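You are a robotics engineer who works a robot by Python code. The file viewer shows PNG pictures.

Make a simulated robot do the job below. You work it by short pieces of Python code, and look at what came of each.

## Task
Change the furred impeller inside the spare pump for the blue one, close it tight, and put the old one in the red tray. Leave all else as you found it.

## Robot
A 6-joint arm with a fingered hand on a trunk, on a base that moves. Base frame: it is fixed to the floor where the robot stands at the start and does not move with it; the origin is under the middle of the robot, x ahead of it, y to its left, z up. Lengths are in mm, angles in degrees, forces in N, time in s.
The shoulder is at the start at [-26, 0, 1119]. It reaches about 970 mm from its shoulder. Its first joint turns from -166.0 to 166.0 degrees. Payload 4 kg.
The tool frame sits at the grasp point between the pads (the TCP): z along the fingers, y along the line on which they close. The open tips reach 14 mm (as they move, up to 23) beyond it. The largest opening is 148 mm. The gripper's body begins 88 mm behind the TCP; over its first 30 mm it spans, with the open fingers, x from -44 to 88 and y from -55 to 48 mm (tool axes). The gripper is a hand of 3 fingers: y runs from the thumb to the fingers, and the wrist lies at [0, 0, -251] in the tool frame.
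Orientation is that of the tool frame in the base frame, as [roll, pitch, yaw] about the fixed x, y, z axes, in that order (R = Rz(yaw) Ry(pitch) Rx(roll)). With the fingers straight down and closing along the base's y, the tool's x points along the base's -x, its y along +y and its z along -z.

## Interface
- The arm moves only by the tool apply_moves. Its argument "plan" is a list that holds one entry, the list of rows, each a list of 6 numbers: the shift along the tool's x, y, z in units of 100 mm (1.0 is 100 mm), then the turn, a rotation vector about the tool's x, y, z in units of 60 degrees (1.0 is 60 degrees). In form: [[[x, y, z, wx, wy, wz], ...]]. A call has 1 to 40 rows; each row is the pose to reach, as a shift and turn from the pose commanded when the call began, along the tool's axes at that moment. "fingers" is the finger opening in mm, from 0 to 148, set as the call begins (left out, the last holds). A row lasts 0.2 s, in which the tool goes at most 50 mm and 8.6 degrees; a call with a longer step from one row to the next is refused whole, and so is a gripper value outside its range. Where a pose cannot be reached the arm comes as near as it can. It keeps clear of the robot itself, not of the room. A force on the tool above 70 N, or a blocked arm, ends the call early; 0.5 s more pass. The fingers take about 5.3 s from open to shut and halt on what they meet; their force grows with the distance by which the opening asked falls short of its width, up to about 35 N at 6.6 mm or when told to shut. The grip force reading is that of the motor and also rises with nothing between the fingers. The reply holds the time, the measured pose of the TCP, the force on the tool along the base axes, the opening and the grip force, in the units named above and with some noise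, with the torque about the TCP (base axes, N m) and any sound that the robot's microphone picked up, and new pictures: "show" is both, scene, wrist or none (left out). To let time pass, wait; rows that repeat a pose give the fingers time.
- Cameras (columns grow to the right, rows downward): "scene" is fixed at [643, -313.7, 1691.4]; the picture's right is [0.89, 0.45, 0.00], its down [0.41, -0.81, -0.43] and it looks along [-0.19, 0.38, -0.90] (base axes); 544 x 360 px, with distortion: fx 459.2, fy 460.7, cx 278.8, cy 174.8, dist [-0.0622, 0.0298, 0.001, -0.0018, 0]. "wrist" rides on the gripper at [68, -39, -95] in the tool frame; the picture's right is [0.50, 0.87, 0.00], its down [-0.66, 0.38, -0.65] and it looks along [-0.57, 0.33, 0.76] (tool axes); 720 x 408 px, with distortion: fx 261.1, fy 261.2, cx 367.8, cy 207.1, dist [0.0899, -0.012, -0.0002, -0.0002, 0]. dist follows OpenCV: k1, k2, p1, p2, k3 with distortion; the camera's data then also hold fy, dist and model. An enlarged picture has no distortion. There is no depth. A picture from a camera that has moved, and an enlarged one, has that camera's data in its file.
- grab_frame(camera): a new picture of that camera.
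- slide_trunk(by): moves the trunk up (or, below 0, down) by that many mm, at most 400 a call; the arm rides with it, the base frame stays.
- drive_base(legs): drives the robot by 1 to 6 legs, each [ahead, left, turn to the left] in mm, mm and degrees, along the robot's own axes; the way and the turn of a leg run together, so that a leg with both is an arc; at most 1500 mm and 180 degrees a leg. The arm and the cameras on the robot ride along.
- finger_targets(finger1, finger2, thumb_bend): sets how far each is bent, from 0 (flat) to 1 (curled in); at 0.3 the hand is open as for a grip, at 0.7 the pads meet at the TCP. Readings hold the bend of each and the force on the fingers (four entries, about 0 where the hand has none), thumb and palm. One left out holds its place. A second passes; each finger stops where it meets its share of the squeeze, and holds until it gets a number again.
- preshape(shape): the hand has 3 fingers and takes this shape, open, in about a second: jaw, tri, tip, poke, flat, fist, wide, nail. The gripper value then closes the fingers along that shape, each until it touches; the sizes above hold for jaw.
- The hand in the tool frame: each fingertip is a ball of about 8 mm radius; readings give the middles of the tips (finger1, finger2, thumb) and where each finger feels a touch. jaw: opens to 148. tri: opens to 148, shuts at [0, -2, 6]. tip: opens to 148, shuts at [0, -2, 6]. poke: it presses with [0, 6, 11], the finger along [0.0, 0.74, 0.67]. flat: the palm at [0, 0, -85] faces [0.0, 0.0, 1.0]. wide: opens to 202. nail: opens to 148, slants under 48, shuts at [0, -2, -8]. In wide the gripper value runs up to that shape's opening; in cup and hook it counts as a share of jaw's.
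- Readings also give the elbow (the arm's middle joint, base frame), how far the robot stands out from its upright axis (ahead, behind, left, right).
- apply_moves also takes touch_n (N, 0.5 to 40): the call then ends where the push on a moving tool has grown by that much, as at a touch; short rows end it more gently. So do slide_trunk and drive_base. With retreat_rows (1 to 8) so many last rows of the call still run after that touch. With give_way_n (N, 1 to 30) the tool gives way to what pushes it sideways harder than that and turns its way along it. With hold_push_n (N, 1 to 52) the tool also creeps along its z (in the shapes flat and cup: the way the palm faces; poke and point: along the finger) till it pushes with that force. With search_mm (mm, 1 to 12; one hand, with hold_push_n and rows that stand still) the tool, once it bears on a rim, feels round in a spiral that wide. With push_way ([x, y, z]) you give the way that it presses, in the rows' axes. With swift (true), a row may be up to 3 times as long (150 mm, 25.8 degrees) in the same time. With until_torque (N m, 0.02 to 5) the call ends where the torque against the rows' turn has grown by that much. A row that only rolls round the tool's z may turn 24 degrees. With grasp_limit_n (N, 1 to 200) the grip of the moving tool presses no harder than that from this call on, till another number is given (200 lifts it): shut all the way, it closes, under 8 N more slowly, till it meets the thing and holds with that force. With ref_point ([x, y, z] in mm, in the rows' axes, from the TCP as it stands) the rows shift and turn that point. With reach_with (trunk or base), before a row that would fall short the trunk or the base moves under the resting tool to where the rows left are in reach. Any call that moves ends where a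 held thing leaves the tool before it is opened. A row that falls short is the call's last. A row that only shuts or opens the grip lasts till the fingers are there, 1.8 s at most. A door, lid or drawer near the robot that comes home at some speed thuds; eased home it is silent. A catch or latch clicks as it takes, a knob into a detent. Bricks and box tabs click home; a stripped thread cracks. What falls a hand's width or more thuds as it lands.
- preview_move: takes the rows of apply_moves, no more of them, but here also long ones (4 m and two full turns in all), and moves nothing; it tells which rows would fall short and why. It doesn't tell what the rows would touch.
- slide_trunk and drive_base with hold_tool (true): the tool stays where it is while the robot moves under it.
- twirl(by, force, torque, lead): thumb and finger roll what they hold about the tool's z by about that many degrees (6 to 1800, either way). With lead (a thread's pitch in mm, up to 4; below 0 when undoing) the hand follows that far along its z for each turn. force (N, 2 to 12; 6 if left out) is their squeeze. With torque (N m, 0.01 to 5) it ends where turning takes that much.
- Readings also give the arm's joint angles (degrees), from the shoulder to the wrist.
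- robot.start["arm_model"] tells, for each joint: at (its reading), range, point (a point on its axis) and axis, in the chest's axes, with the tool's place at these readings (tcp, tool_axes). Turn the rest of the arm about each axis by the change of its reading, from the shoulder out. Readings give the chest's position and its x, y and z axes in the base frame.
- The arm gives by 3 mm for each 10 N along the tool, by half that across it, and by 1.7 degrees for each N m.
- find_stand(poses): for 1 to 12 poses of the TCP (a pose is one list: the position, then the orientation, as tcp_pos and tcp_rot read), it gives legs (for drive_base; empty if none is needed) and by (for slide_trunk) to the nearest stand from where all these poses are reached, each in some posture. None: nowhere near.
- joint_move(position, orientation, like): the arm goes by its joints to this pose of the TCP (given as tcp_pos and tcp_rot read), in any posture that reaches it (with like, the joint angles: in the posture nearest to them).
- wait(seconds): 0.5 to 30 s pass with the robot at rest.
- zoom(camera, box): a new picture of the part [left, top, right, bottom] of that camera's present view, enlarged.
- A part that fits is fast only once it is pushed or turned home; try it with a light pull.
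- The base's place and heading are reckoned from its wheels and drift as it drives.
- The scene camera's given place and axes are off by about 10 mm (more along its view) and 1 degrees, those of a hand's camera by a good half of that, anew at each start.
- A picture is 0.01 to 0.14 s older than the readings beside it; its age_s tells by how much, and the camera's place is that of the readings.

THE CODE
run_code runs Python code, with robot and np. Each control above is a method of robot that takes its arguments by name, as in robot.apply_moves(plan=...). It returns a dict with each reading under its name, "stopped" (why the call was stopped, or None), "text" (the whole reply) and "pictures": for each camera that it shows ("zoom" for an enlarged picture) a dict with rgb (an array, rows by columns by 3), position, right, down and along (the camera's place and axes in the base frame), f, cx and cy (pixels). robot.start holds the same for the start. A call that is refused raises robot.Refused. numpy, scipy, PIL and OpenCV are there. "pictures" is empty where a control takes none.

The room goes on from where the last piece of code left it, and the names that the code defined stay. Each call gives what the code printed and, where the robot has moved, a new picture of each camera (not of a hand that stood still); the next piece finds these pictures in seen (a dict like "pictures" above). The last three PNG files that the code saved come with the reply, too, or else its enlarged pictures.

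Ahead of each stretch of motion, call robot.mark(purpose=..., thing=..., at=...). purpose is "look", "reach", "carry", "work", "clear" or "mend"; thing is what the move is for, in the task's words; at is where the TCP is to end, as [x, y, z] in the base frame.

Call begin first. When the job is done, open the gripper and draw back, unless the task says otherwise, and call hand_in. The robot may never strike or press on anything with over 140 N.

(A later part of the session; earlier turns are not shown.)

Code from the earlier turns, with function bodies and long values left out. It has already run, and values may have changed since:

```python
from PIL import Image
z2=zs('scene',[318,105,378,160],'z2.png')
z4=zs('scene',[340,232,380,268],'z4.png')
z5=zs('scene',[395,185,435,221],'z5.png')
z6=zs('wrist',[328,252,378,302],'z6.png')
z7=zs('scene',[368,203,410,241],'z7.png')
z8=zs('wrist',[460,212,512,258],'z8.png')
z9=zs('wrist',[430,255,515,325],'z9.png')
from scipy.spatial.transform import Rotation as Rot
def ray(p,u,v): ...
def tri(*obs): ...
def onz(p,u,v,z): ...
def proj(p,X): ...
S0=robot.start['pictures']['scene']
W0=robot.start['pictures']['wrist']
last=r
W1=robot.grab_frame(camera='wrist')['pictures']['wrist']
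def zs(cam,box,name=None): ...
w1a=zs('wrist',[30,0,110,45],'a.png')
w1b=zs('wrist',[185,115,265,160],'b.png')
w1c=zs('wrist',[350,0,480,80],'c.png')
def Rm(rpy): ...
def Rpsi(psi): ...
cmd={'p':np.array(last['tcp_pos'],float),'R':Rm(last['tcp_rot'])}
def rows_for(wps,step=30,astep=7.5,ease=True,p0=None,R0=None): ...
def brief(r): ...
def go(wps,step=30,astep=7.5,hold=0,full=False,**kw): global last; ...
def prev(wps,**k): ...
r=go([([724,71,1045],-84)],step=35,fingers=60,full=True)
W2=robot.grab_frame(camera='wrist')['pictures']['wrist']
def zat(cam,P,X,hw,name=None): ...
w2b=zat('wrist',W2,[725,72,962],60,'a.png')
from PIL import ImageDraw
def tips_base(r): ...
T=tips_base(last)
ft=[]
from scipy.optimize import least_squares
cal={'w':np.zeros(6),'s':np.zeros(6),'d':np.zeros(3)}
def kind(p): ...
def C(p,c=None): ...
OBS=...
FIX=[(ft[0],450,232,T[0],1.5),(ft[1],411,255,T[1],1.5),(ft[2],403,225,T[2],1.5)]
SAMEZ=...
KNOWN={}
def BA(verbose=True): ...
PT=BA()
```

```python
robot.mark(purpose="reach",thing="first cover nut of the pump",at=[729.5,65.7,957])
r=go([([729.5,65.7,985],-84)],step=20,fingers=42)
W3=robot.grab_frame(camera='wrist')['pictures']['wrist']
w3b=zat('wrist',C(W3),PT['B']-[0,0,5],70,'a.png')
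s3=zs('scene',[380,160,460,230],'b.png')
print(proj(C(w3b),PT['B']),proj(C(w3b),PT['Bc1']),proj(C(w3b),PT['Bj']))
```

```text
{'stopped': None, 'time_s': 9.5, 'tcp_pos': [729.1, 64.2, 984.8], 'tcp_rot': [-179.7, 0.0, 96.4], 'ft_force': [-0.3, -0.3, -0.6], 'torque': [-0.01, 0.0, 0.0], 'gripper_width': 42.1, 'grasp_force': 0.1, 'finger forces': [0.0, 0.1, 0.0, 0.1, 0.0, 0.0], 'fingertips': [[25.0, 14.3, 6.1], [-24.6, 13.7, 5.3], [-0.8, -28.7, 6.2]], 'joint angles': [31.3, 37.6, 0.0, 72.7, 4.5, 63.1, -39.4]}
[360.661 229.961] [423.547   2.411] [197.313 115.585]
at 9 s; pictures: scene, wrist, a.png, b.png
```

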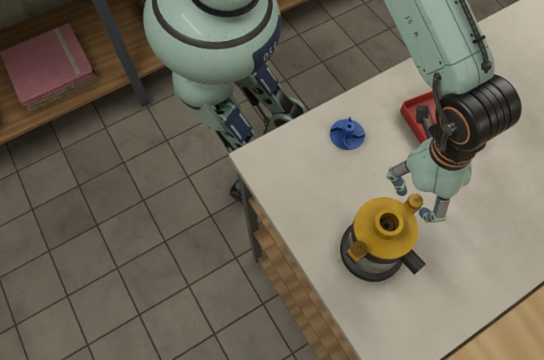

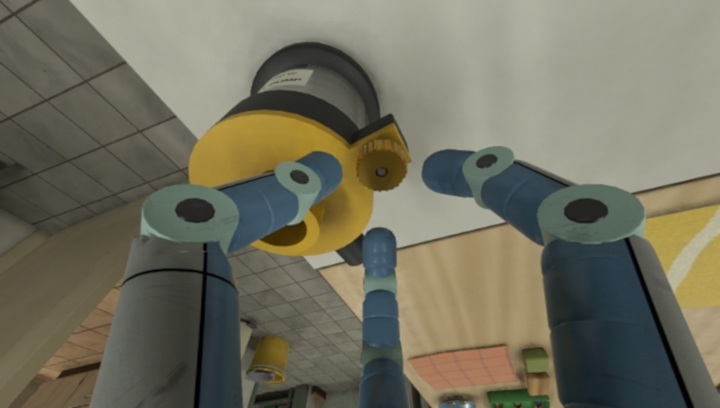

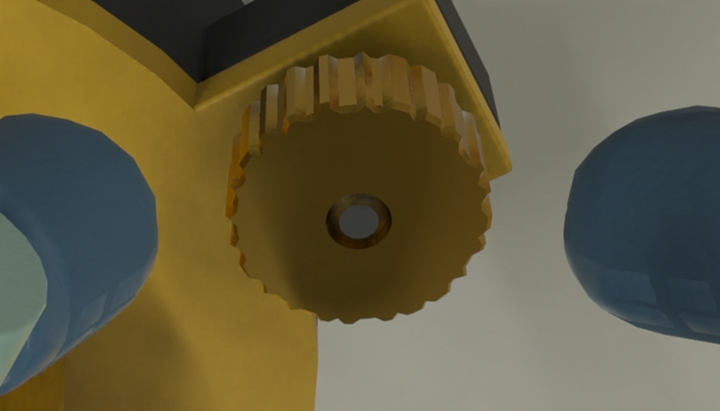

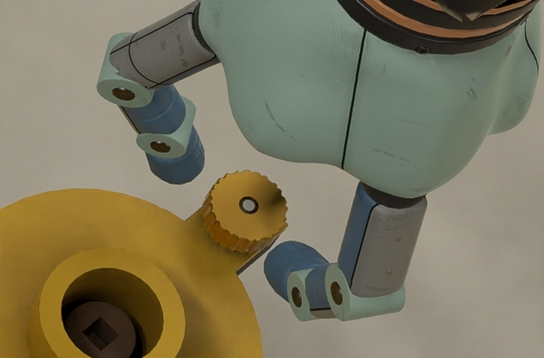

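```python
T3=tips_base(last)
OBS['B']+=[(w3b,359,221),(s3,248.5,205)]
OBS['Bj']+=[(w3b,196,108)]
OBS['Bc2']=[(w3b,511,169),(w2b,547,237)]
FIX+=[(s3,180,162,T3[2],1.5),(s3,287,264,T3[1],1.5),(w3b,660,217,T3[0],1.5),(w3b,62,215,T3[2],1.5)]
PT=BA()
q=C(w3b);print('dia',np.linalg.norm(onz(q,230,221,PT['B'][2])-onz(q,492,221,PT['B'][2])))
X=onz(q,347,107,PT['B'][2]);print([ (h,proj(q,X-[0,0,h]).round()) for h in (8,10,12,14)])
```

```text
A [672.9 -58.8 957. ] [0.8, 0.3, 0.1]
B [729.6  65.7 957. ] [0.2, 0.1, 0.4, 0.3, 0.3]
blue [552.4 231.  833.2] [0.2, 0.2, 0.1]
Ac1 [655.9 -66.3 940.5] [0.2, 0.1]
Ac2 [677.8 -76.4 940.5] [0.6, 0.3]
Bc1 [724.8  83.2 940.5] [0.3, 0.1]
Bj [713.   58.4 940.6] [0.2, 0.3, 0.5, 0.3]
Aj [667.7 -41.7 940.6] [0.0, 0.0]
tc [335.6  68.8 796.7] [1.2, 0.5]
tc2 [ 827.3 -238.1  796.7] [2.1, 0.2]
tc3 [857.1 898.2 796.7] [2.4, 1.1]
v1 [541.2 269.  812.8] [0.2, 0.1, 0.1]
v2 [590.1 242.7 812.8] [0.2, 0.3, 0.1]
v3 [564.2 193.6 812.8] [0.2, 0.1, 0.1]
v4 [515.1 219.1 812.8] [0.1, 0.3, 0.1]
Bc2 [748.3  71.7 935.4] [0.0, 0.0]
fix [-0.2 -0.7]
fix [-0.4 -2.6]
fix [ 0.2 -0.4]
fix [-0.5 -0.9]
fix [ 0.5 -0.8]
fix [-0.5  0.9]
fix [-0.2  1.6]
{'w': array([-5.124, -1.713,  4.999,  0.385, -0.364, -0.248]), 's': array([ 6.047,  1.096, -7.138,  0.311,  0.201,  0.366]), 'd': array([ 1.817, -1.979,  0.281])} cost 9.580075161794941 sd [0.71  0.829 1.235 0.13  0.198 0.189] [0.71  0.798 1.437 0.646 0.619 1.432]
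dia 26.892737727703548
[(8, array([345.,  69.])), (10, array([345.,  60.])), (12, array([344.,  51.])), (14, array([344.,  42.]))]
at 9 s; pictures: none, as the robot has not moved
```

```python
def sync():
    cmd['p']=np.array(last['tcp_pos'],float);cmd['R']=Rm(last['tcp_rot'])
sync()
r=go([([729.6,65.7,957.8],-84)],step=12,fingers=36)
w4=zs('wrist',[310,160,450,240],'a.png')
if not r['stopped'] and abs(r['ft_force'][2])<3:
    robot.mark(purpose="work",thing="first cover nut of the pump",at=[729.6,65.7,962])
    r=robot.twirl(by=-360,lead=-1.0,force=8);last=r;print(r['text'])
    w5=zs('wrist',[310,160,450,240],'b.png')
    s5=zs('scene',[380,160,460,230],'c.png')
```

```text
{'stopped': None, 'time_s': 10.5, 'tcp_pos': [729.9, 66.5, 957.5], 'tcp_rot': [179.7, 0.0, 95.9], 'ft_force': [-0.5, -0.1, 0.8], 'torque': [0.02, 0.01, 0.01], 'gripper_width': 35.1, 'grasp_force': 0.0, 'finger forces': [0.0, 0.0, 0.1, 0.1, 0.0, 0.0], 'fingertips': [[22.8, 13.4, 5.9], [-21.5, 13.0, 6.3], [0.0, -25.9, 6.3]], 'joint angles': [31.2, 39.1, 0.0, 74.6, 5.1, 59.4, -39.3]}
time_s: 40.3
tcp_pos: [728.9, 67.0, 960.6]
tcp_rot: [179.1, -0.1, 95.7]
ft_force: [-0.5, 0.0, 0.5]
mean force: [-0.07, 0.19, 0.07]
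torque: [0.0, 0.03, 0.04]
gripper_width: 30.6
grasp_force: 0.0
shape: tip
bend: [0.62, 0.61, 0.61]
finger forces: [0.1, 0.0, 0.0, 0.0, 0.1, 0.0]
fingertips: [[19.8, 11.6, 5.7], [-21.1, 12.1, 6.5], [0.2, -23.0, 6.6]]
joint angles: [31.3, 38.6, 0.0, 75.3, 5.5, 58.7, -39.5]
elbow: [460.0, 236.6, 1353.4]
trunk travel left (down, up): [-269.0, 48.0]
robot x, y, heading: [223.0, 375.3, 0.4]
stands out: [557.0, 282.0, 357.0, 366.0]
chest position: [168.9, 373.6, 1123.6]
chest axes: [[0.9904, 0.0011, -0.138], [-0.0011, 1.0, 0.0], [0.138, 0.0002, 0.9904]]
fingers rolled: -360.0
strokes: 4
at 40 s; pictures: scene, wrist, a.png, b.png, c.png
```

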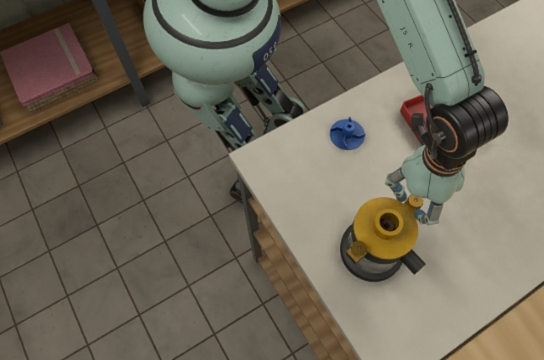

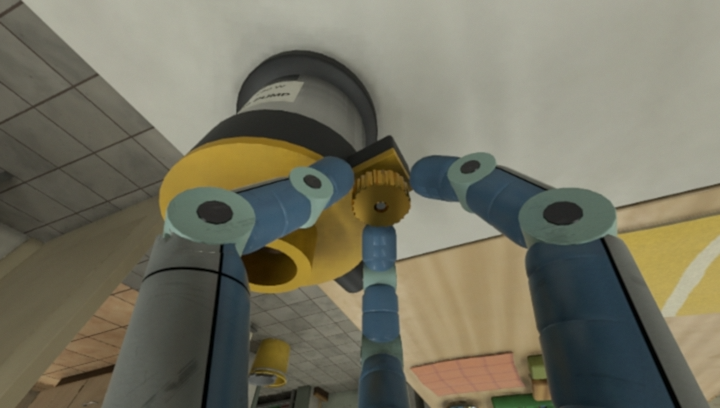

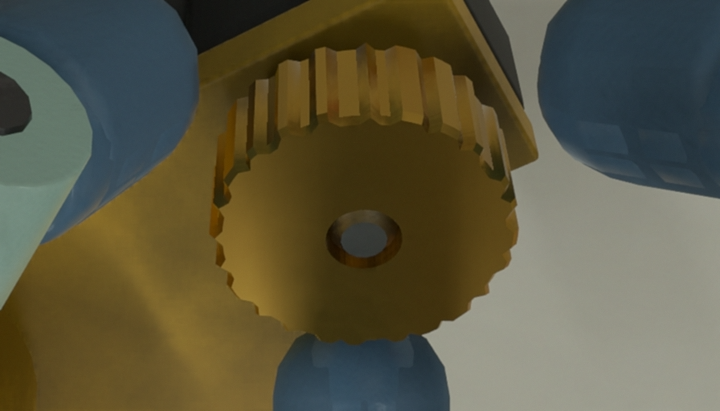

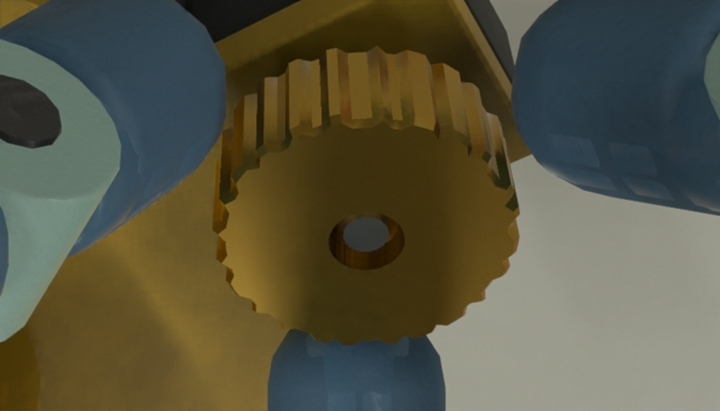

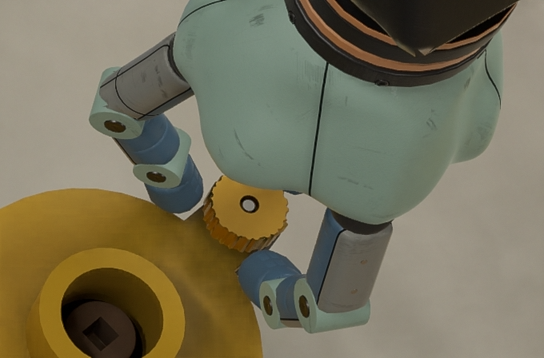

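```python
def crop(p,box,k,name):
    im=Image.fromarray(p['rgb']).crop(box);im=im.resize((im.width*k,im.height*k),Image.BICUBIC)
    a=np.array(im).astype(float);a=255*(a/a.max())**0.7;Image.fromarray(a.astype(np.uint8)).save(name)
crop(w4,(314,200,414,280),7,'a.png');crop(w5,(314,200,414,280),7,'b.png')
def zon(p,u,v,xy):
    o,d=ray(C(p),u,v);t=((np.array(xy)-o[:2])@d[:2])/(d[:2]@d[:2]);return o+t*d
B=PT['B']
print(zon(w4,364,239,B[:2]),zon(w5,366,233,B[:2]),zon(w5,367,241,B[:2]))
```

```text
[728.596  64.872 959.236] [729.757  65.847 958.195] [729.788  65.874 959.287]
at 40 s; pictures: a.png, b.png
```

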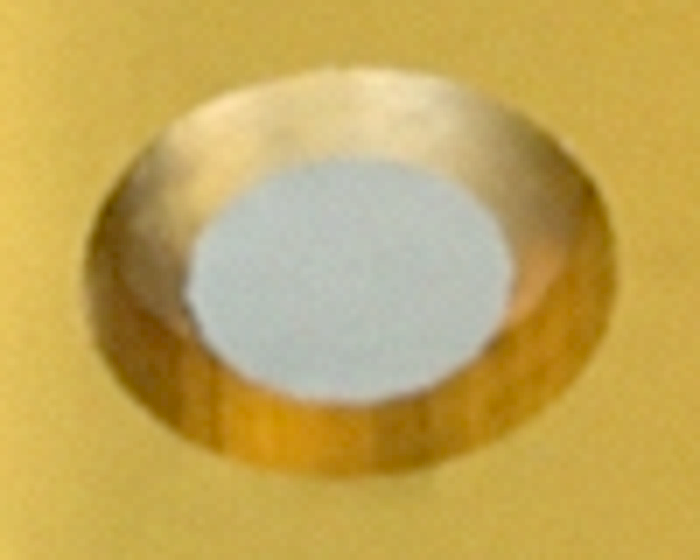

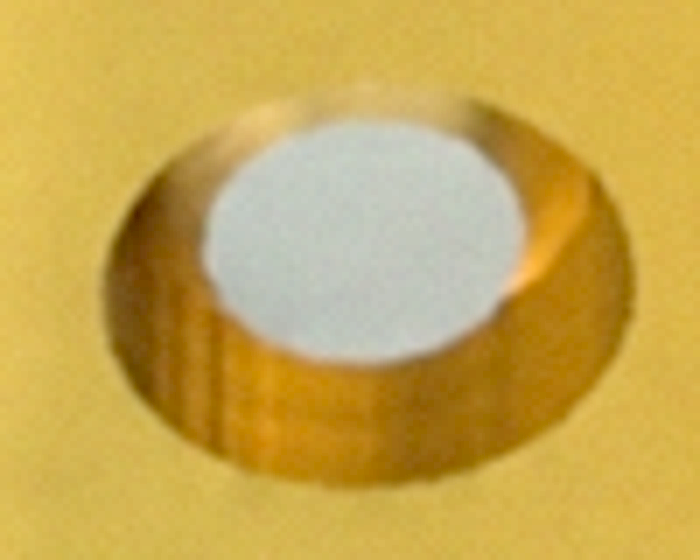

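```python
r=robot.twirl(by=-1080,lead=-1.0,force=6);last=r;print(r['text'])
w6=zs('wrist',[310,160,450,240],'b.png')
s6=zs('scene',[380,160,460,230],'c.png')
```

```text
time_s: 105.4
tcp_pos: [728.3, 65.8, 963.1]
tcp_rot: [179.9, 0.2, -153.8]
ft_force: [0.1, -1.2, -0.3]
mean force: [0.02, -0.29, -0.11]
torque: [0.02, 0.03, -0.03]
gripper_width: 33.6
grasp_force: 0.1
shape: tip
bend: [0.61, 0.61, 0.61]
finger forces: [0.0, 0.0, 0.1, 0.0, 0.0, 0.1]
fingertips: [[21.2, 13.6, 6.5], [-21.1, 12.1, 6.5], [-0.4, -25.3, 5.6]]
joint angles: [31.2, 38.9, 0.0, 74.2, 4.9, 60.2, -149.5]
elbow: [460.6, 240.1, 1350.5]
trunk travel left (down, up): [-269.0, 48.0]
robot x, y, heading: [223.0, 375.3, 0.4]
stands out: [560.0, 282.0, 357.0, 402.0]
chest position: [168.9, 373.6, 1123.6]
chest axes: [[0.9904, 0.0011, -0.138], [-0.0011, 1.0, 0.0], [0.138, 0.0001, 0.9904]]
fingers rolled: -1010.0
strokes: 7
at 105 s; pictures: scene, wrist, b.png, c.png
```

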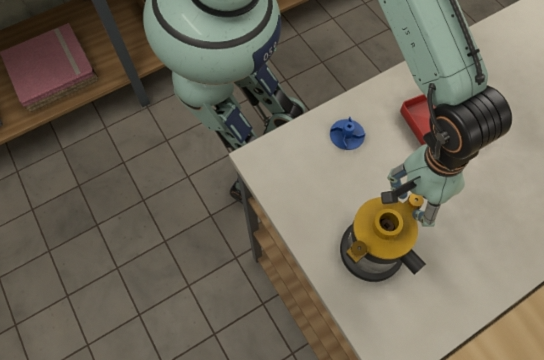

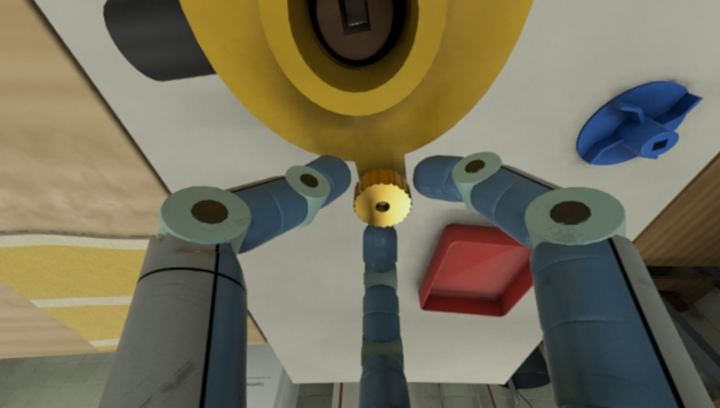

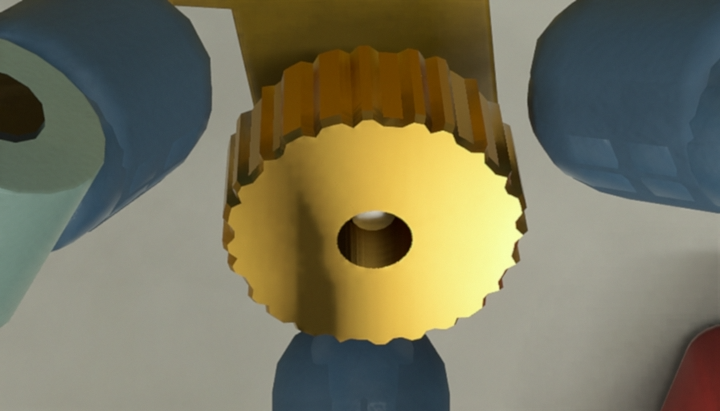

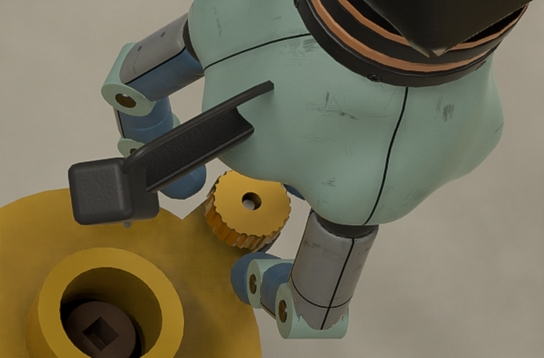

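```python
w6s=zs('wrist',[270,0,450,102],'a.png')
w6i=zs('wrist',[560,75,720,170],'b.png')
w6j=zs('wrist',[310,120,450,200],'c.png')
W6=robot.grab_frame(camera='wrist')['pictures']['wrist']
```

```text
at 105 s; pictures: a.png, b.png, c.png
```

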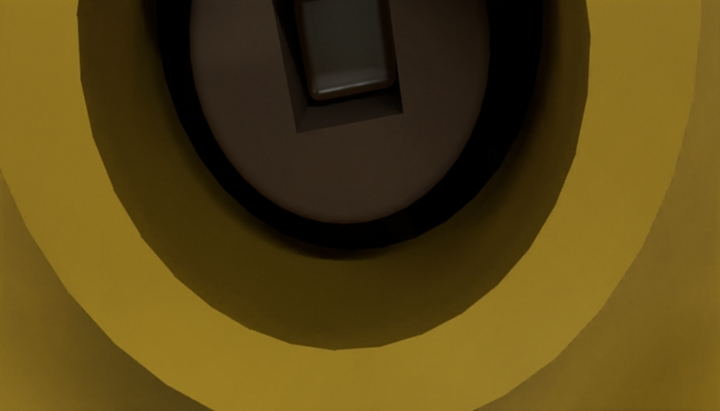

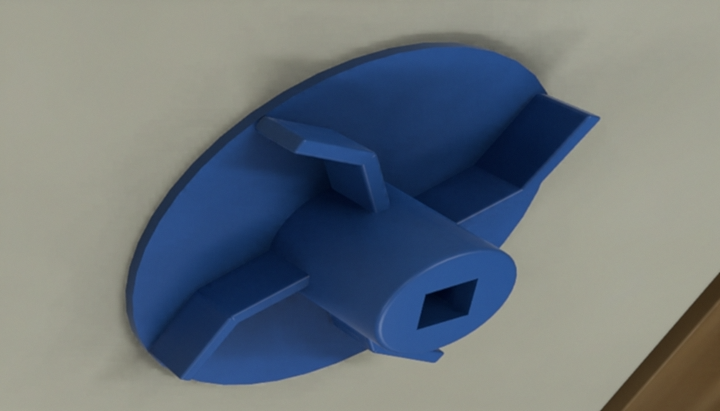

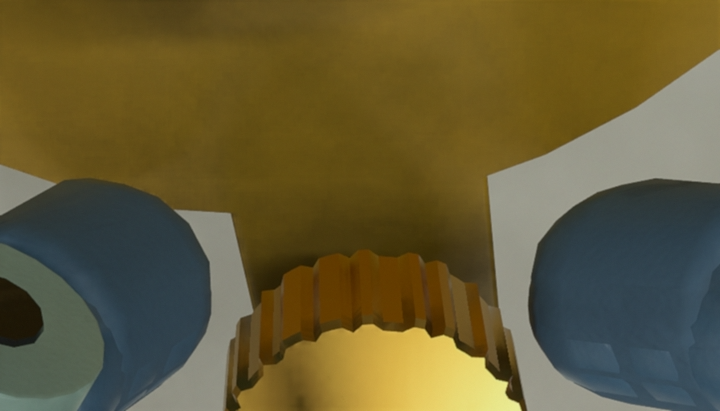

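```python
robot.mark(purpose="work",thing="first cover nut of the pump",at=[729.6,65.7,968])
r=robot.twirl(by=-1800,lead=-1.0,force=6);last=r;print(r['text'])
w7=zs('wrist',[310,160,450,240],'b.png')
s7=zs('scene',[380,160,460,230],'c.png')
```

```text
time_s: 120.0
tcp_pos: [729.5, 66.0, 969.1]
tcp_rot: [179.7, 0.1, -153.8]
ft_force: [-0.3, 1.0, 0.6]
torque: [0.0, 0.02, 0.01]
gripper_width: 23.1
grasp_force: 5.7
shape: tip
bend: [0.64, 0.65, 0.64]
finger forces: [4.5, 5.0, 0.1, 0.0, 5.2, 0.0]
fingertips: [[17.3, 9.7, 4.5], [-15.9, 8.9, 6.8], [-0.4, -18.8, 5.8]]
touch: [[10.7, 7.1, 5.6], [-10.5, 7.9, 6.4], [0.4, -12.9, 6.2]]
joint angles: [31.3, 38.7, 0.0, 73.7, 5.1, 61.0, -149.6]
elbow: [458.8, 234.2, 1351.3]
trunk travel left (down, up): [-269.0, 47.0]
robot x, y, heading: [223.0, 375.3, 0.4]
stands out: [560.0, 282.0, 357.0, 402.0]
chest position: [169.0, 373.6, 1123.6]
chest axes: [[0.9904, 0.0011, -0.138], [-0.0011, 1.0, 0.0], [0.138, 0.0001, 0.9904]]
fingers rolled: -180.0
strokes: 2
stopped: it has come off its thread and is still held
at 120 s; pictures: scene, wrist, b.png, c.png
```

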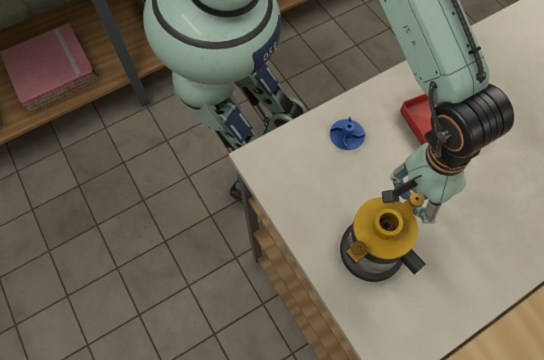

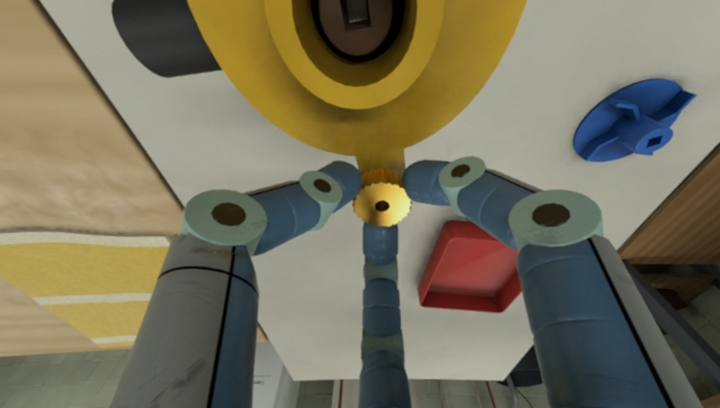

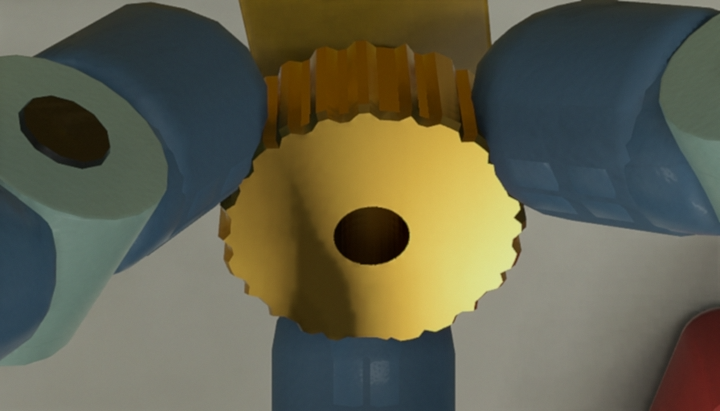

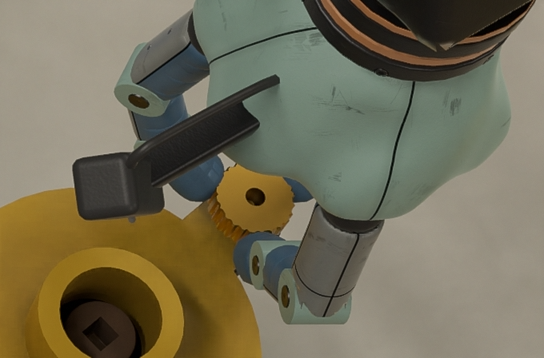

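```python
OBS['blue']+=[(w6i,447,304)];OBS['v1']+=[(w6i,596,118)];OBS['v3']+=[(w6i,184,379)];OBS['v4']+=[(w6i,299,147)];OBS['v2']+=[(w6i,440,357)]
OBS['Bj']+=[(w6j,487,176)]
OBS['Bj2']=[(w6j,232,213),(z5,252,279)]
OBS['sq1']=[(w6s,404,113),(z7,253,180)];OBS['sq2']=[(w6s,297,132),(z7,287,213)]
OBS['B']+=[(w5,366,234)]
PT=BA()
nut_in_hand=(w7,371.5,236)
q=C(w6i);X=PT['v1'];print([(z,proj(q,[X[0],X[1],z]).round()) for z in (802,800,798,796)])
sync()
prev([([729.5,66,1000],26.2),([555,110,1000],0),([555,110,830],0)])
```

```text
A [673.2 -57.3 958.9] [0.5, 0.3, 0.0]
B [728.6  66.5 959. ] [0.0, 0.1, 0.3, 0.6, 0.2, 0.2]
blue [551.9 229.9 836.1] [0.7, 0.2, 0.2, 0.2]
Ac1 [656.7 -65.  942.5] [0.4, 0.2]
Ac2 [678.5 -74.9 942.5] [0.7, 0.3]
Bc1 [723.7  83.9 942.5] [0.2, 0.1]
Bj [712.1  59.4 942.6] [0.3, 0.5, 0.1, 0.3, 0.1]
Aj [667.8 -40.4 942.6] [0.1, 0.2]
tc [337.9  67.1 799.5] [2.4, 0.9]
tc2 [ 827.3 -234.4  799.5] [1.7, 0.2]
tc3 [850.8 895.1 799.5] [2.1, 0.9]
v1 [517.4 245.7 821. ] [29.2, 18.0, 33.9, 26.1]
v2 [583.3 236.4 820.5] [6.9, 2.4, 7.1, 48.5]
v3 [581.2 205.1 810. ] [20.1, 12.0, 24.0, 33.3]
v4 [520.6 223.8 809.6] [7.0, 2.8, 9.5, 48.0]
Bc2 [747.9  71.9 935.2] [0.0, 0.1]
Bj2 [734.5  50.8 940.5] [0.0, 0.0]
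sq1 [699.   10.7 948.7] [0.0, 0.2]
sq2 [706.8   6.7 950.7] [0.0, 0.3]
fix [ 0.1 -0.2]
fix [-0.3 -2.3]
fix [ 0.7 -0.1]
fix [-0.3  0.4]
fix [0.6 1. ]
fix [-0.1  1.4]
fix [0.2 1.9]
{'w': array([-5.887, -2.074,  4.791,  0.367, -0.15 , -0.484]), 's': array([ 7.609,  2.756, -0.832,  0.37 ,  0.19 , -0.158]), 'd': array([ 5.616, -1.509,  0.356])} cost 1243.4793661571534 sd [0.371 0.778 1.072 0.122 0.121 0.129] [0.558 0.508 1.216 0.329 0.333 1.209]
[(802, array([516., 205.])), (800, array([509., 201.])), (798, array([501., 197.])), (796, array([494., 194.]))]
14 every row is in reach
fingertips at the last pose, as now bent (base frame): [[538.0, 119.0, 824.0], [571.0, 119.0, 823.0], [555.0, 91.0, 823.0]]
at 120 s; pictures: scene, wrist
```

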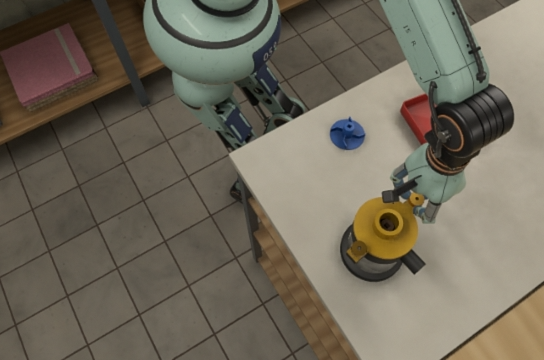

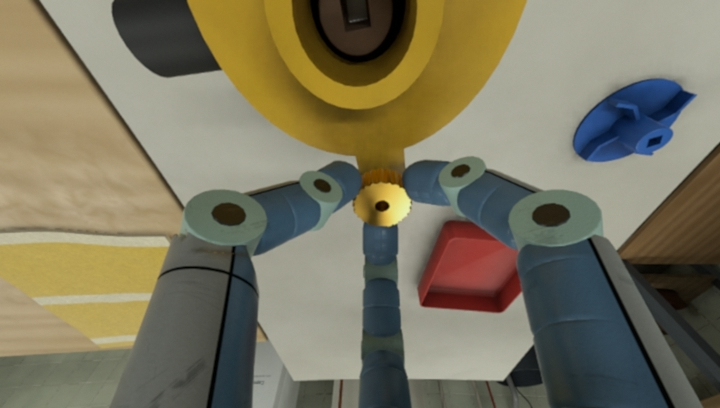

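```python
OBS['v4'][-1]=(w6i,596,118);OBS['v3'][-1]=(w6i,299,147);OBS['v2'][-1]=(w6i,184,379);OBS['v1'][-1]=(w6i,440,357)
PT=BA()
robot.mark(purpose="carry",thing="first cover nut of the pump",at=[555,112,817])
r=go([([729.5,66,984],26.2)],step=8)
if not r['stopped'] and r['gripper_width']>20:
    r=go([([729.5,66,1003],26.2),([555,112,1000],0),([555,112,832],0)],step=30)
    w8=zs('wrist',[310,160,450,240],'b.png')
```

```text
A [673.  -57.3 958.9] [0.6, 0.3, 0.0]
B [728.6  66.5 958.9] [0.1, 0.1, 0.3, 0.7, 0.1, 0.2]
blue [551.9 230.  836.5] [0.2, 0.1, 0.2, 0.1]
Ac1 [656.2 -64.9 942.5] [0.3, 0.2]
Ac2 [678.  -74.9 942.5] [0.6, 0.3]
Bc1 [723.8  83.9 942.5] [0.2, 0.1]
Bj [712.1  59.4 942.6] [0.3, 0.5, 0.1, 0.4, 0.1]
Aj [667.7 -40.3 942.6] [0.0, 0.1]
tc [337.2  68.4 799.5] [1.0, 0.4]
tc2 [ 827.5 -234.9  799.5] [2.2, 0.2]
tc3 [852.6 897.  799.5] [1.8, 0.9]
v1 [540.3 267.3 816.4] [0.3, 0.3, 0.4, 0.3]
v2 [589.4 241.7 816.3] [0.1, 0.4, 0.1, 0.2]
v3 [563.9 193.  816.3] [0.4, 0.3, 0.2, 0.2]
v4 [514.8 218.2 816.4] [0.1, 0.1, 0.3, 0.3]
Bc2 [748.   71.8 934.9] [0.0, 0.1]
Bj2 [734.5  50.8 940.3] [0.0, 0.1]
sq1 [698.9  10.5 949. ] [0.0, 0.2]
sq2 [706.7   6.6 950.9] [0.0, 0.3]
fix [ 0.  -0.2]
fix [-0.3 -2.3]
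fix [ 0.7 -0. ]
fix [-0.6  0.3]
fix [0.5 0.7]
fix [-0.2  1.5]
fix [0.3 2. ]
{'w': array([-5.918, -2.209,  4.59 ,  0.315, -0.142, -0.449]), 's': array([10.013,  3.155, -3.01 ,  0.491,  0.013,  0.172]), 'd': array([ 4.86 , -0.072,  0.212])} cost 14.893258544547878 sd [0.338 0.765 1.009 0.106 0.098 0.112] [0.503 0.473 1.21  0.324 0.32  1.204]
{'stopped': 'stopped in row 2: the held thing left the tool; the commanded pose is now the measured one', 'time_s': 121.1, 'tcp_pos': [727.7, 67.3, 983.7], 'tcp_rot': [179.7, 0.1, -153.8], 'ft_force': [0.2, -0.6, -0.4], 'torque': [0.03, 0.01, -0.03], 'gripper_width': 9.8, 'grasp_force': 0.2, 'finger forces': [0.0, 0.0, 0.1, 0.0, 0.0, 0.0], 'fingertips': [[10.9, -1.0, 3.2], [-8.4, 4.6, 4.0], [0.3, -4.1, 0.8]], 'joint angles': [31.4, 37.7, 0.0, 73.0, 5.0, 62.8, -149.5]}
at 121 s; pictures: scene, wrist
```

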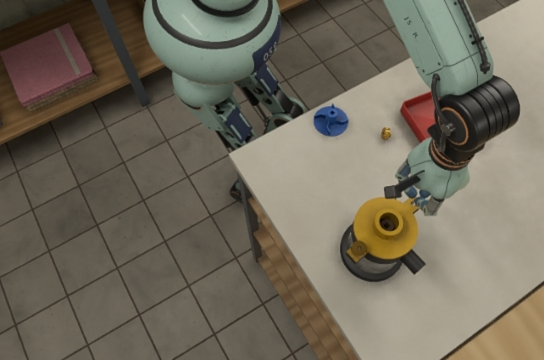

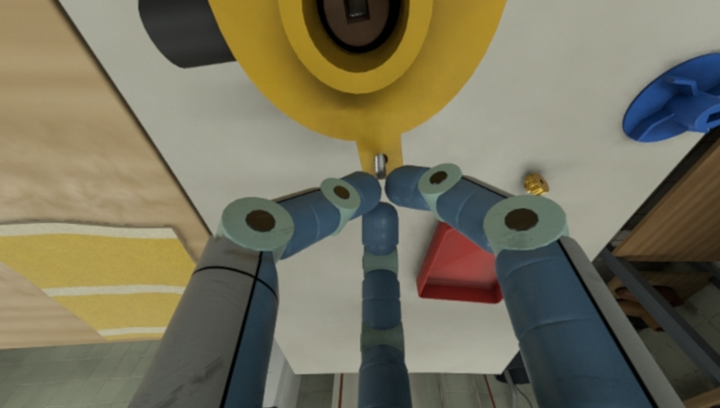

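```python
print(last['text'])
s9n=zs('scene',[366,119,406,147],'a.png')
w9n=zs('wrist',[500,162,572,204],'b.png')
w9s=zs('wrist',[320,130,440,200],'c.png')
s9b=zs('scene',[300,95,362,145])
w9b=zs('wrist',[590,45,720,150])
```

```text
time_s: 121.1
tcp_pos: [727.7, 67.3, 983.7]
tcp_rot: [179.7, 0.1, -153.8]
ft_force: [0.2, -0.6, -0.4]
torque: [0.03, 0.01, -0.03]
gripper_width: 9.8
grasp_force: 0.2
shape: tip
bend: [0.7, 0.7, 0.78]
finger forces: [0.0, 0.0, 0.1, 0.0, 0.0, 0.0]
fingertips: [[10.9, -1.0, 3.2], [-8.4, 4.6, 4.0], [0.3, -4.1, 0.8]]
joint angles: [31.4, 37.7, 0.0, 73.0, 5.0, 62.8, -149.5]
elbow: [454.9, 238.5, 1358.4]
joints allow a turn about the tool's z of: [320.0, -20.0]
trunk travel left (down, up): [-269.0, 47.0]
robot x, y, heading: [223.0, 375.3, 0.4]
stands out: [560.0, 282.0, 357.0, 402.0]
chest position: [168.9, 373.6, 1123.6]
chest axes: [[0.9904, 0.0011, -0.138], [-0.0011, 1.0, 0.0], [0.138, 0.0002, 0.9904]]
heard: thud
stopped in row 2: the held thing left the tool; the commanded pose is now the measured one
at 122 s; pictures: a.png, b.png, c.png
```

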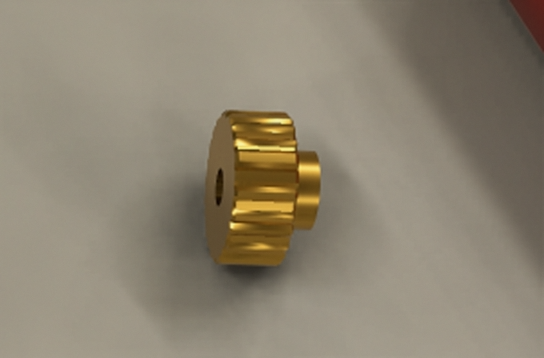

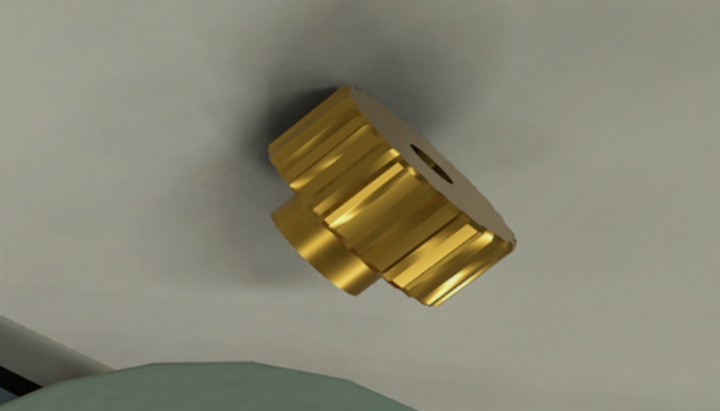

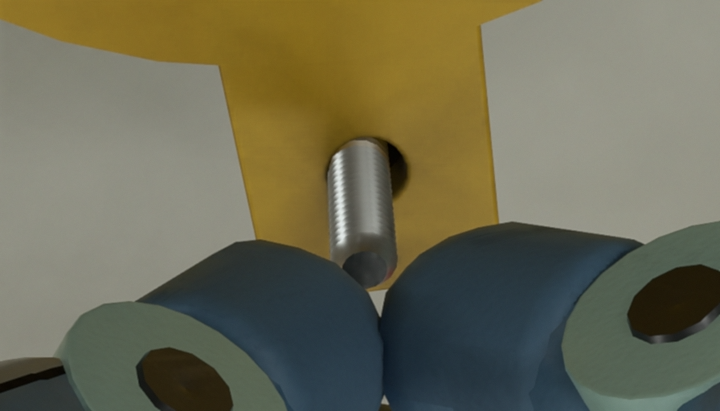

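```python
def ctri(*o): return tri(*[(C(p),u,v) for p,u,v in o])
F,e=ctri((s9n,218,187),(w9n,431,163));print('face',F,e)
K,e=ctri((s9n,312,190),(w9n,316,251));print('collar',K,e,K-F,np.degrees(np.arctan2(*(K-F)[[1,0]])))
print('tray',[ctri((S0,*a),(z9,*b)) for a,b in [((404,101),(512,138)),((463,81),(524,318)),((495,124),(244,361)),((433,153),(194,195))]])
def toolray(p,u,v,tcp=None,rot=None):
    o,d=ray(C(p),u,v);R=Rm(p['rot'] if rot is None else rot).inv();return R.apply(o-(p['tcp'] if tcp is None else tcp)),R.apply(d)
for uv in [(299,177),(194,210)]:
    o,d=toolray(W3,*uv,w3b['tcp'],w3b['rot']);print([ (o+d*(x-o[0])/d[0]).round(1) for x in (10,13,16)])
def inhand(p,u,v):
    o,d=toolray(p,u,v);t=-(o[:2]@d[:2])/(d[:2]@d[:2]);return o+t*d
print('nut top in tool',inhand(*nut_in_hand))
st=zs('scene',[360,75,500,170],'a.png')
Image.fromarray(s9b['rgb']).save('b.png')
sh=zs('scene',[380,160,460,230],'c.png')
```

```text
face [621.545 260.764 811.922] [0.52, 0.52]
collar [636.177 267.945 811.166] [0.83, 0.83] [14.631  7.181 -0.756] 26.140633252754764
tray [(array([637.543, 349.881, 833.048]), [0.81, 0.81]), (array([741.545, 469.598, 833.621]), [1.75, 1.75]), (array([840.86 , 379.014, 838.475]), [2.54, 2.54]), (array([737.562, 250.798, 838.086]), [1.75, 1.75])]
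[array([ 10. , -39.5, -17.2]), array([ 13. , -39.7, -21.2]), array([ 16. , -40. , -25.3])]
[array([ 10. , -58. , -44.6]), array([ 13. , -57.2, -47.1]), array([ 16. , -56.5, -49.6])]
nut top in tool [0.547 0.8   3.055]
at 122 s; pictures: a.png, b.png, c.png
```

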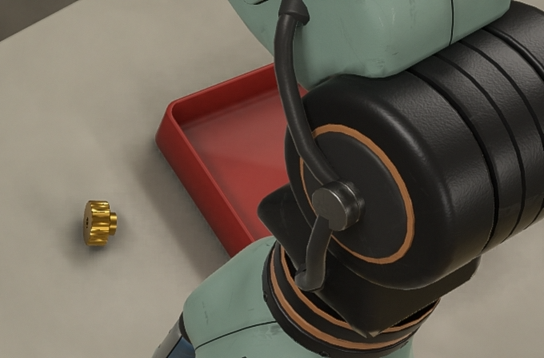

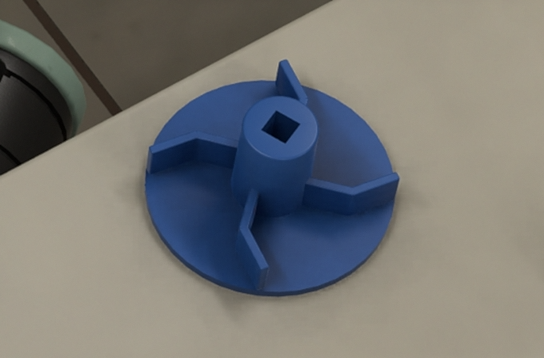

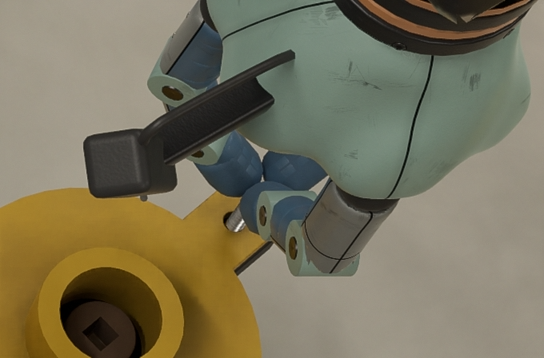

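```python
u=np.array([np.cos(np.radians(26.3)),np.sin(np.radians(26.3)),0])
c0=F+14*u
robot.mark(purpose="mend",thing="dropped cover nut",at=[float(c0[0]),float(c0[1]),826])
sync()
r=go([([727.7,70,1000],26.2),([650,235,950],50),([c0[0],c0[1],900],56),([c0[0],c0[1],852],56)],step=30,fingers=40,grasp_limit_n=5)
W10=robot.grab_frame(camera='wrist')['pictures']['wrist']
w10=zat('wrist',C(W10),(F+K)/2,70,'a.png')
s10=zs('scene',[356,105,426,155],'b.png')
print(proj(C(w10),F),proj(C(w10),K))
```

```text
{'stopped': None, 'time_s': 124.4, 'tcp_pos': [636.3, 266.3, 852.4], 'tcp_rot': [-179.9, 0.1, -124.2], 'ft_force': [-0.8, 0.7, 0.0], 'torque': [0.03, 0.02, 0.01], 'gripper_width': 40.4, 'grasp_force': 0.1, 'finger forces': [0.0, 0.1, 0.0, 0.0, 0.1, 0.0], 'fingertips': [[23.8, 14.9, 5.4], [-23.9, 13.8, 5.6], [0.2, -28.2, 6.7]], 'joint angles': [14.0, 29.9, 0.0, 115.3, 4.5, 27.0, -163.6]}
[428.867 172.433] [294.683 234.552]
at 124 s; pictures: scene, wrist, a.png, b.png
```

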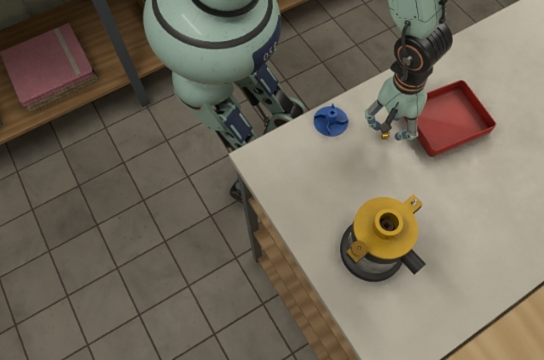

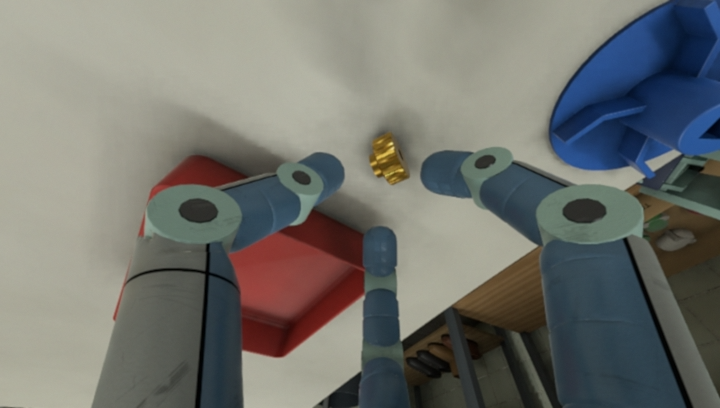

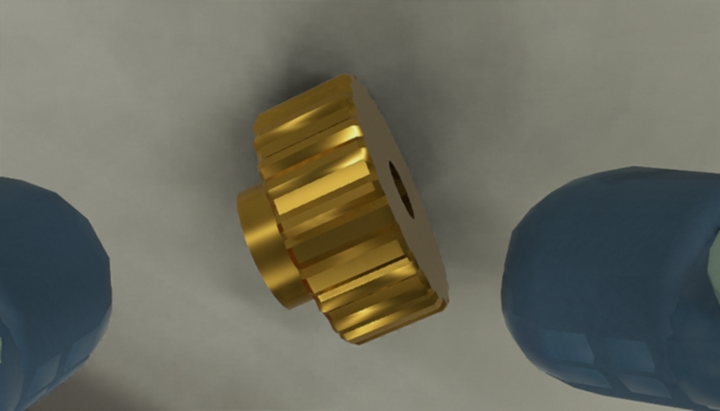

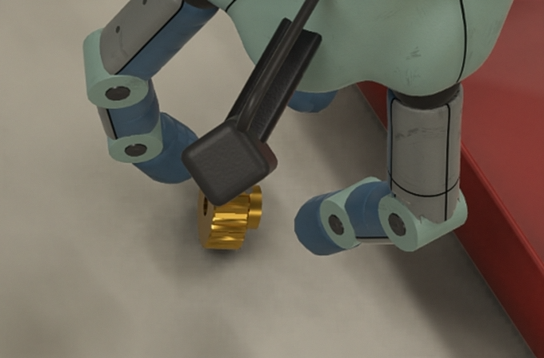

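```python
q=C(w10)
print(ctri((w10,401,190),(w9n,431,163)),ctri((w10,401,190),(s9n,218,187)))
F2=onz(q,401,190,812.5);print(F2)
# check by projected outline
v=np.array([-u[1],u[0],0])
def circ(p,c,r,a=(1,0,0),b=(0,1,0),n=48): return np.array([proj(p,np.array(c)+r*(np.cos(t)*np.array(a)+np.sin(t)*np.array(b))) for t in np.linspace(0,2*np.pi,n+1)])
def overlay(p,curves,name,gam=1):
    im=Image.fromarray((255*(p['rgb']/255.)**gam).astype(np.uint8));d=ImageDraw.Draw(im)
    for c in curves: d.line([tuple(x) for x in c],fill='red')
    im.save(name)
overlay(w10,[circ(q,F2,13.4,v,(0,0,1)),circ(q,F2+12*u,13.4,v,(0,0,1)),circ(q,F2+16.5*u,7,v,(0,0,1))],'a.png')
```

```text
(array([622.61 , 262.461, 810.78 ]), [1.96, 1.96]) (array([621.32 , 280.094, 782.167]), [0.57, 0.57])
[624.551 262.351 812.5  ]
at 124 s; pictures: a.png
```

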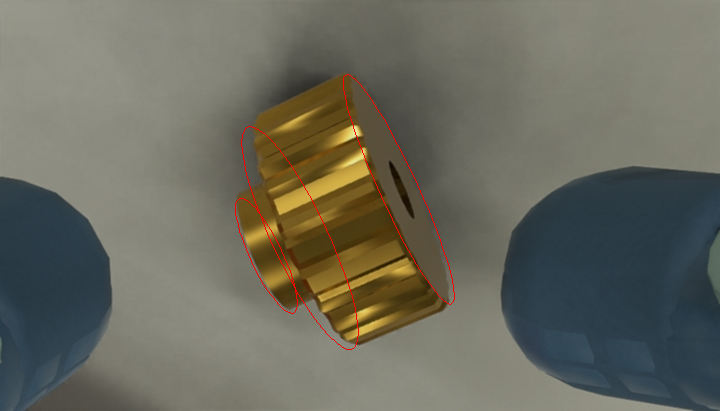

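```python
c0=F2+14*u;c1=F2+31*u
robot.mark(purpose="mend",thing="dropped cover nut",at=[float(c1[0]),float(c1[1]),827])
sync()
r=go([([c0[0],c0[1],827],56)],step=12)
r=go([([c1[0],c1[1],827],56)],step=2.5,touch_n=5)
W11=robot.grab_frame(camera='wrist')['pictures']['wrist']
w11=zs('wrist',[300,130,460,220],'a.png')
s11=zs('scene',[356,105,426,155],'b.png')
```

```text
{'stopped': None, 'time_s': 125.7, 'tcp_pos': [636.7, 268.2, 827.2], 'tcp_rot': [-180.0, 0.1, -123.7], 'ft_force': [0.4, 0.4, -0.9], 'torque': [0.0, 0.01, 0.0], 'gripper_width': 40.4, 'grasp_force': 0.2, 'finger forces': [0.1, 0.0, 0.0, 0.0, 0.0, 0.1], 'fingertips': [[23.8, 14.9, 5.4], [-23.9, 13.8, 5.6], [0.2, -28.2, 6.7]], 'joint angles': [13.6, 33.2, 0.0, 115.0, 4.8, 24.1, -164.1]}
{'stopped': None, 'time_s': 127.7, 'tcp_pos': [652.9, 275.1, 824.8], 'tcp_rot': [-180.0, 0.1, -123.7], 'ft_force': [-0.4, -0.7, -0.3], 'torque': [0.03, -0.01, 0.0], 'gripper_width': 40.5, 'grasp_force': 0.0, 'finger forces': [0.1, 0.4, 0.0, 0.0, 0.0, 0.1], 'fingertips': [[23.8, 14.9, 5.4], [-23.9, 13.8, 5.6], [0.2, -28.2, 6.7]], 'joint angles': [12.3, 34.3, 0.0, 112.2, 4.1, 25.7, -162.1]}
at 128 s; pictures: scene, wrist, a.png, b.png
```

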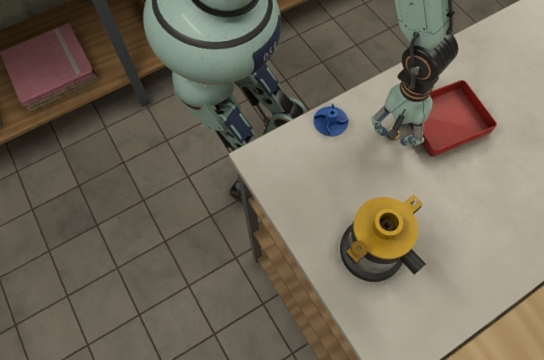

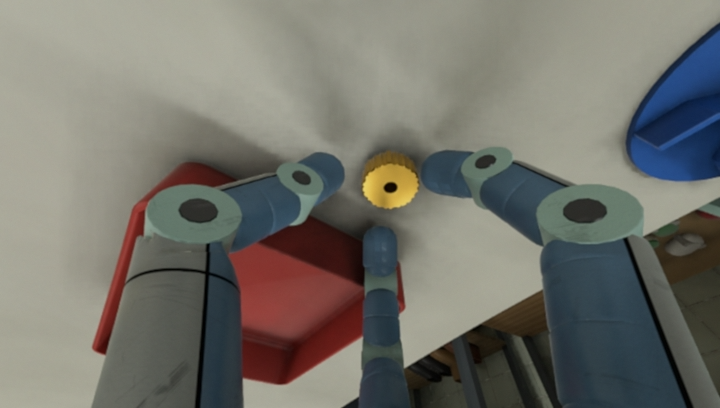

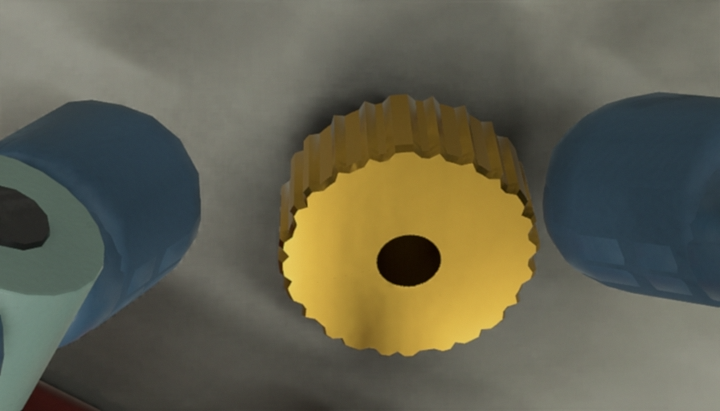

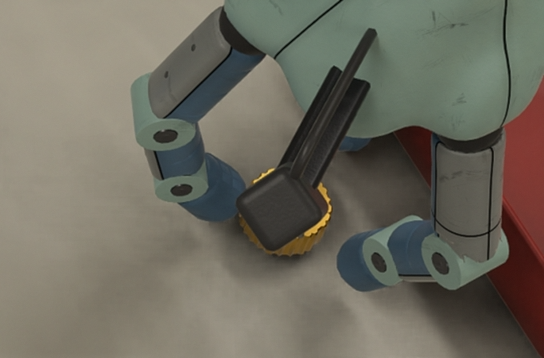

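```python
def depth_of(p,X): q=C(p);return (X-q['position'])@q['along']
Xn=w7['tcp']+Rm(w7['rot']).apply(inhand(*nut_in_hand));D=307*depth_of(w7,Xn)/w7['f'];print('dia',D)
def bysize(p,u,v,wpx,D):
    q=C(p);o,d=ray(q,u,v);dep=D*p['f']/wpx;X=o+d*dep/(d@q['along'])
    return X,Rm(p['rot']).inv().apply(X-p['tcp'])
for DD in (D,26.5):
  print(DD)
  for n,a in dict(w3b=(w3b,359,221,262),w4=(w4,364,239,303),w5=(w5,367,241,302),w6=(w6,374,239,303),w7=(w7,371.5,236,307),w11=(w11,408.5,260,257),w2b=(w2b,414,266,221)).items(): print(n,*bysize(*a,DD))
```

```text
dia 27.439807379356306
27.439807379356306
w3b [729.697  64.939 954.801] [ 0.668  0.833 29.995]
w4 [729.918  62.855 955.832] [-3.628 -0.365  1.666]
w5 [730.703  64.38  956.691] [-2.793  1.472  3.927]
w6 [730.255  68.388 959.72 ] [-2.885  1.453  3.392]
w7 [728.654  66.493 966.048] [0.547 0.8   3.055]
w11 [647.45  275.605 812.72 ] [ 2.625  4.814 12.075]
w2b [731.009  63.988 952.126] [-6.979  7.494 93.361]
26.5
w3b [727.941  66.938 958.918] [ 2.85  -0.711 25.886]
w4 [728.161  64.927 959.008] [-1.386 -1.884 -1.517]
w5 [728.906  66.462 959.857] [-0.537 -0.059  0.741]
w6 [728.936  66.002 962.89 ] [-0.66  -0.1    0.212]
w7 [727.343  64.148 969.179] [ 2.753 -0.709 -0.088]
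w11 [647.64  273.017 816.23 ] [4.666 3.22  8.562]
w2b [729.029  66.198 958.437] [-4.576  5.747 87.052]
at 128 s; pictures: none, as the robot has not moved
```

```python
DN=26.5
robot.mark(purpose="mend",thing="dropped cover nut",at=[647.6,273,816])
sync()
r=go([([647.6,273,816.2],56)],step=5,touch_n=4)
r=go([(cmd['p'],cmd['R'])],hold=4,fingers=0,grasp_limit_n=5,full=True)
w12=zs('wrist',[310,160,450,240],'a.png')
```

```text
{'stopped': None, 'time_s': 128.9, 'tcp_pos': [647.9, 274.9, 817.1], 'tcp_rot': [179.9, -0.2, -124.2], 'ft_force': [0.0, -0.4, 0.2], 'torque': [-0.01, 0.02, -0.02], 'gripper_width': 40.5, 'grasp_force': 0.1, 'finger forces': [0.1, 0.0, 0.0, 0.0, 0.1, 0.0], 'fingertips': [[23.8, 14.9, 5.4], [-23.9, 13.8, 5.6], [0.2, -28.2, 6.7]], 'joint angles': [12.5, 35.2, 0.0, 112.8, 3.9, 24.5, -161.7]}
time_s: 131.1
tcp_pos: [647.9, 274.9, 817.0]
tcp_rot: [179.9, -0.2, -124.2]
ft_force: [0.2, 0.1, 0.3]
mean force: [0.0, -0.01, 0.11]
torque: [0.02, 0.02, -0.02]
gripper_width: 23.2
grasp_force: 4.6
shape: tip
bend: [0.64, 0.65, 0.63]
finger forces: [4.7, 3.9, 0.0, 0.0, 4.3, 0.0]
fingertips: [[15.9, 9.6, 6.1], [-15.2, 8.5, 5.7], [0.9, -18.6, 4.8]]
touch: [[12.2, 7.4, 5.7], [-10.4, 6.9, 5.3], [0.2, -13.0, 5.5]]
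joint angles: [12.5, 35.2, 0.0, 112.8, 3.9, 24.5, -161.7]
elbow: [477.0, 320.5, 1367.0]
joints allow a turn about the tool's z of: [330.0, -10.0]
trunk travel left (down, up): [-269.0, 47.0]
robot x, y, heading: [223.0, 375.3, 0.4]
stands out: [479.0, 282.0, 357.0, 260.0]
chest position: [169.0, 373.6, 1123.6]
chest axes: [[0.9904, 0.0011, -0.138], [-0.0011, 1.0, 0.0], [0.138, 0.0001, 0.9904]]
at 131 s; pictures: scene, wrist, a.png
```

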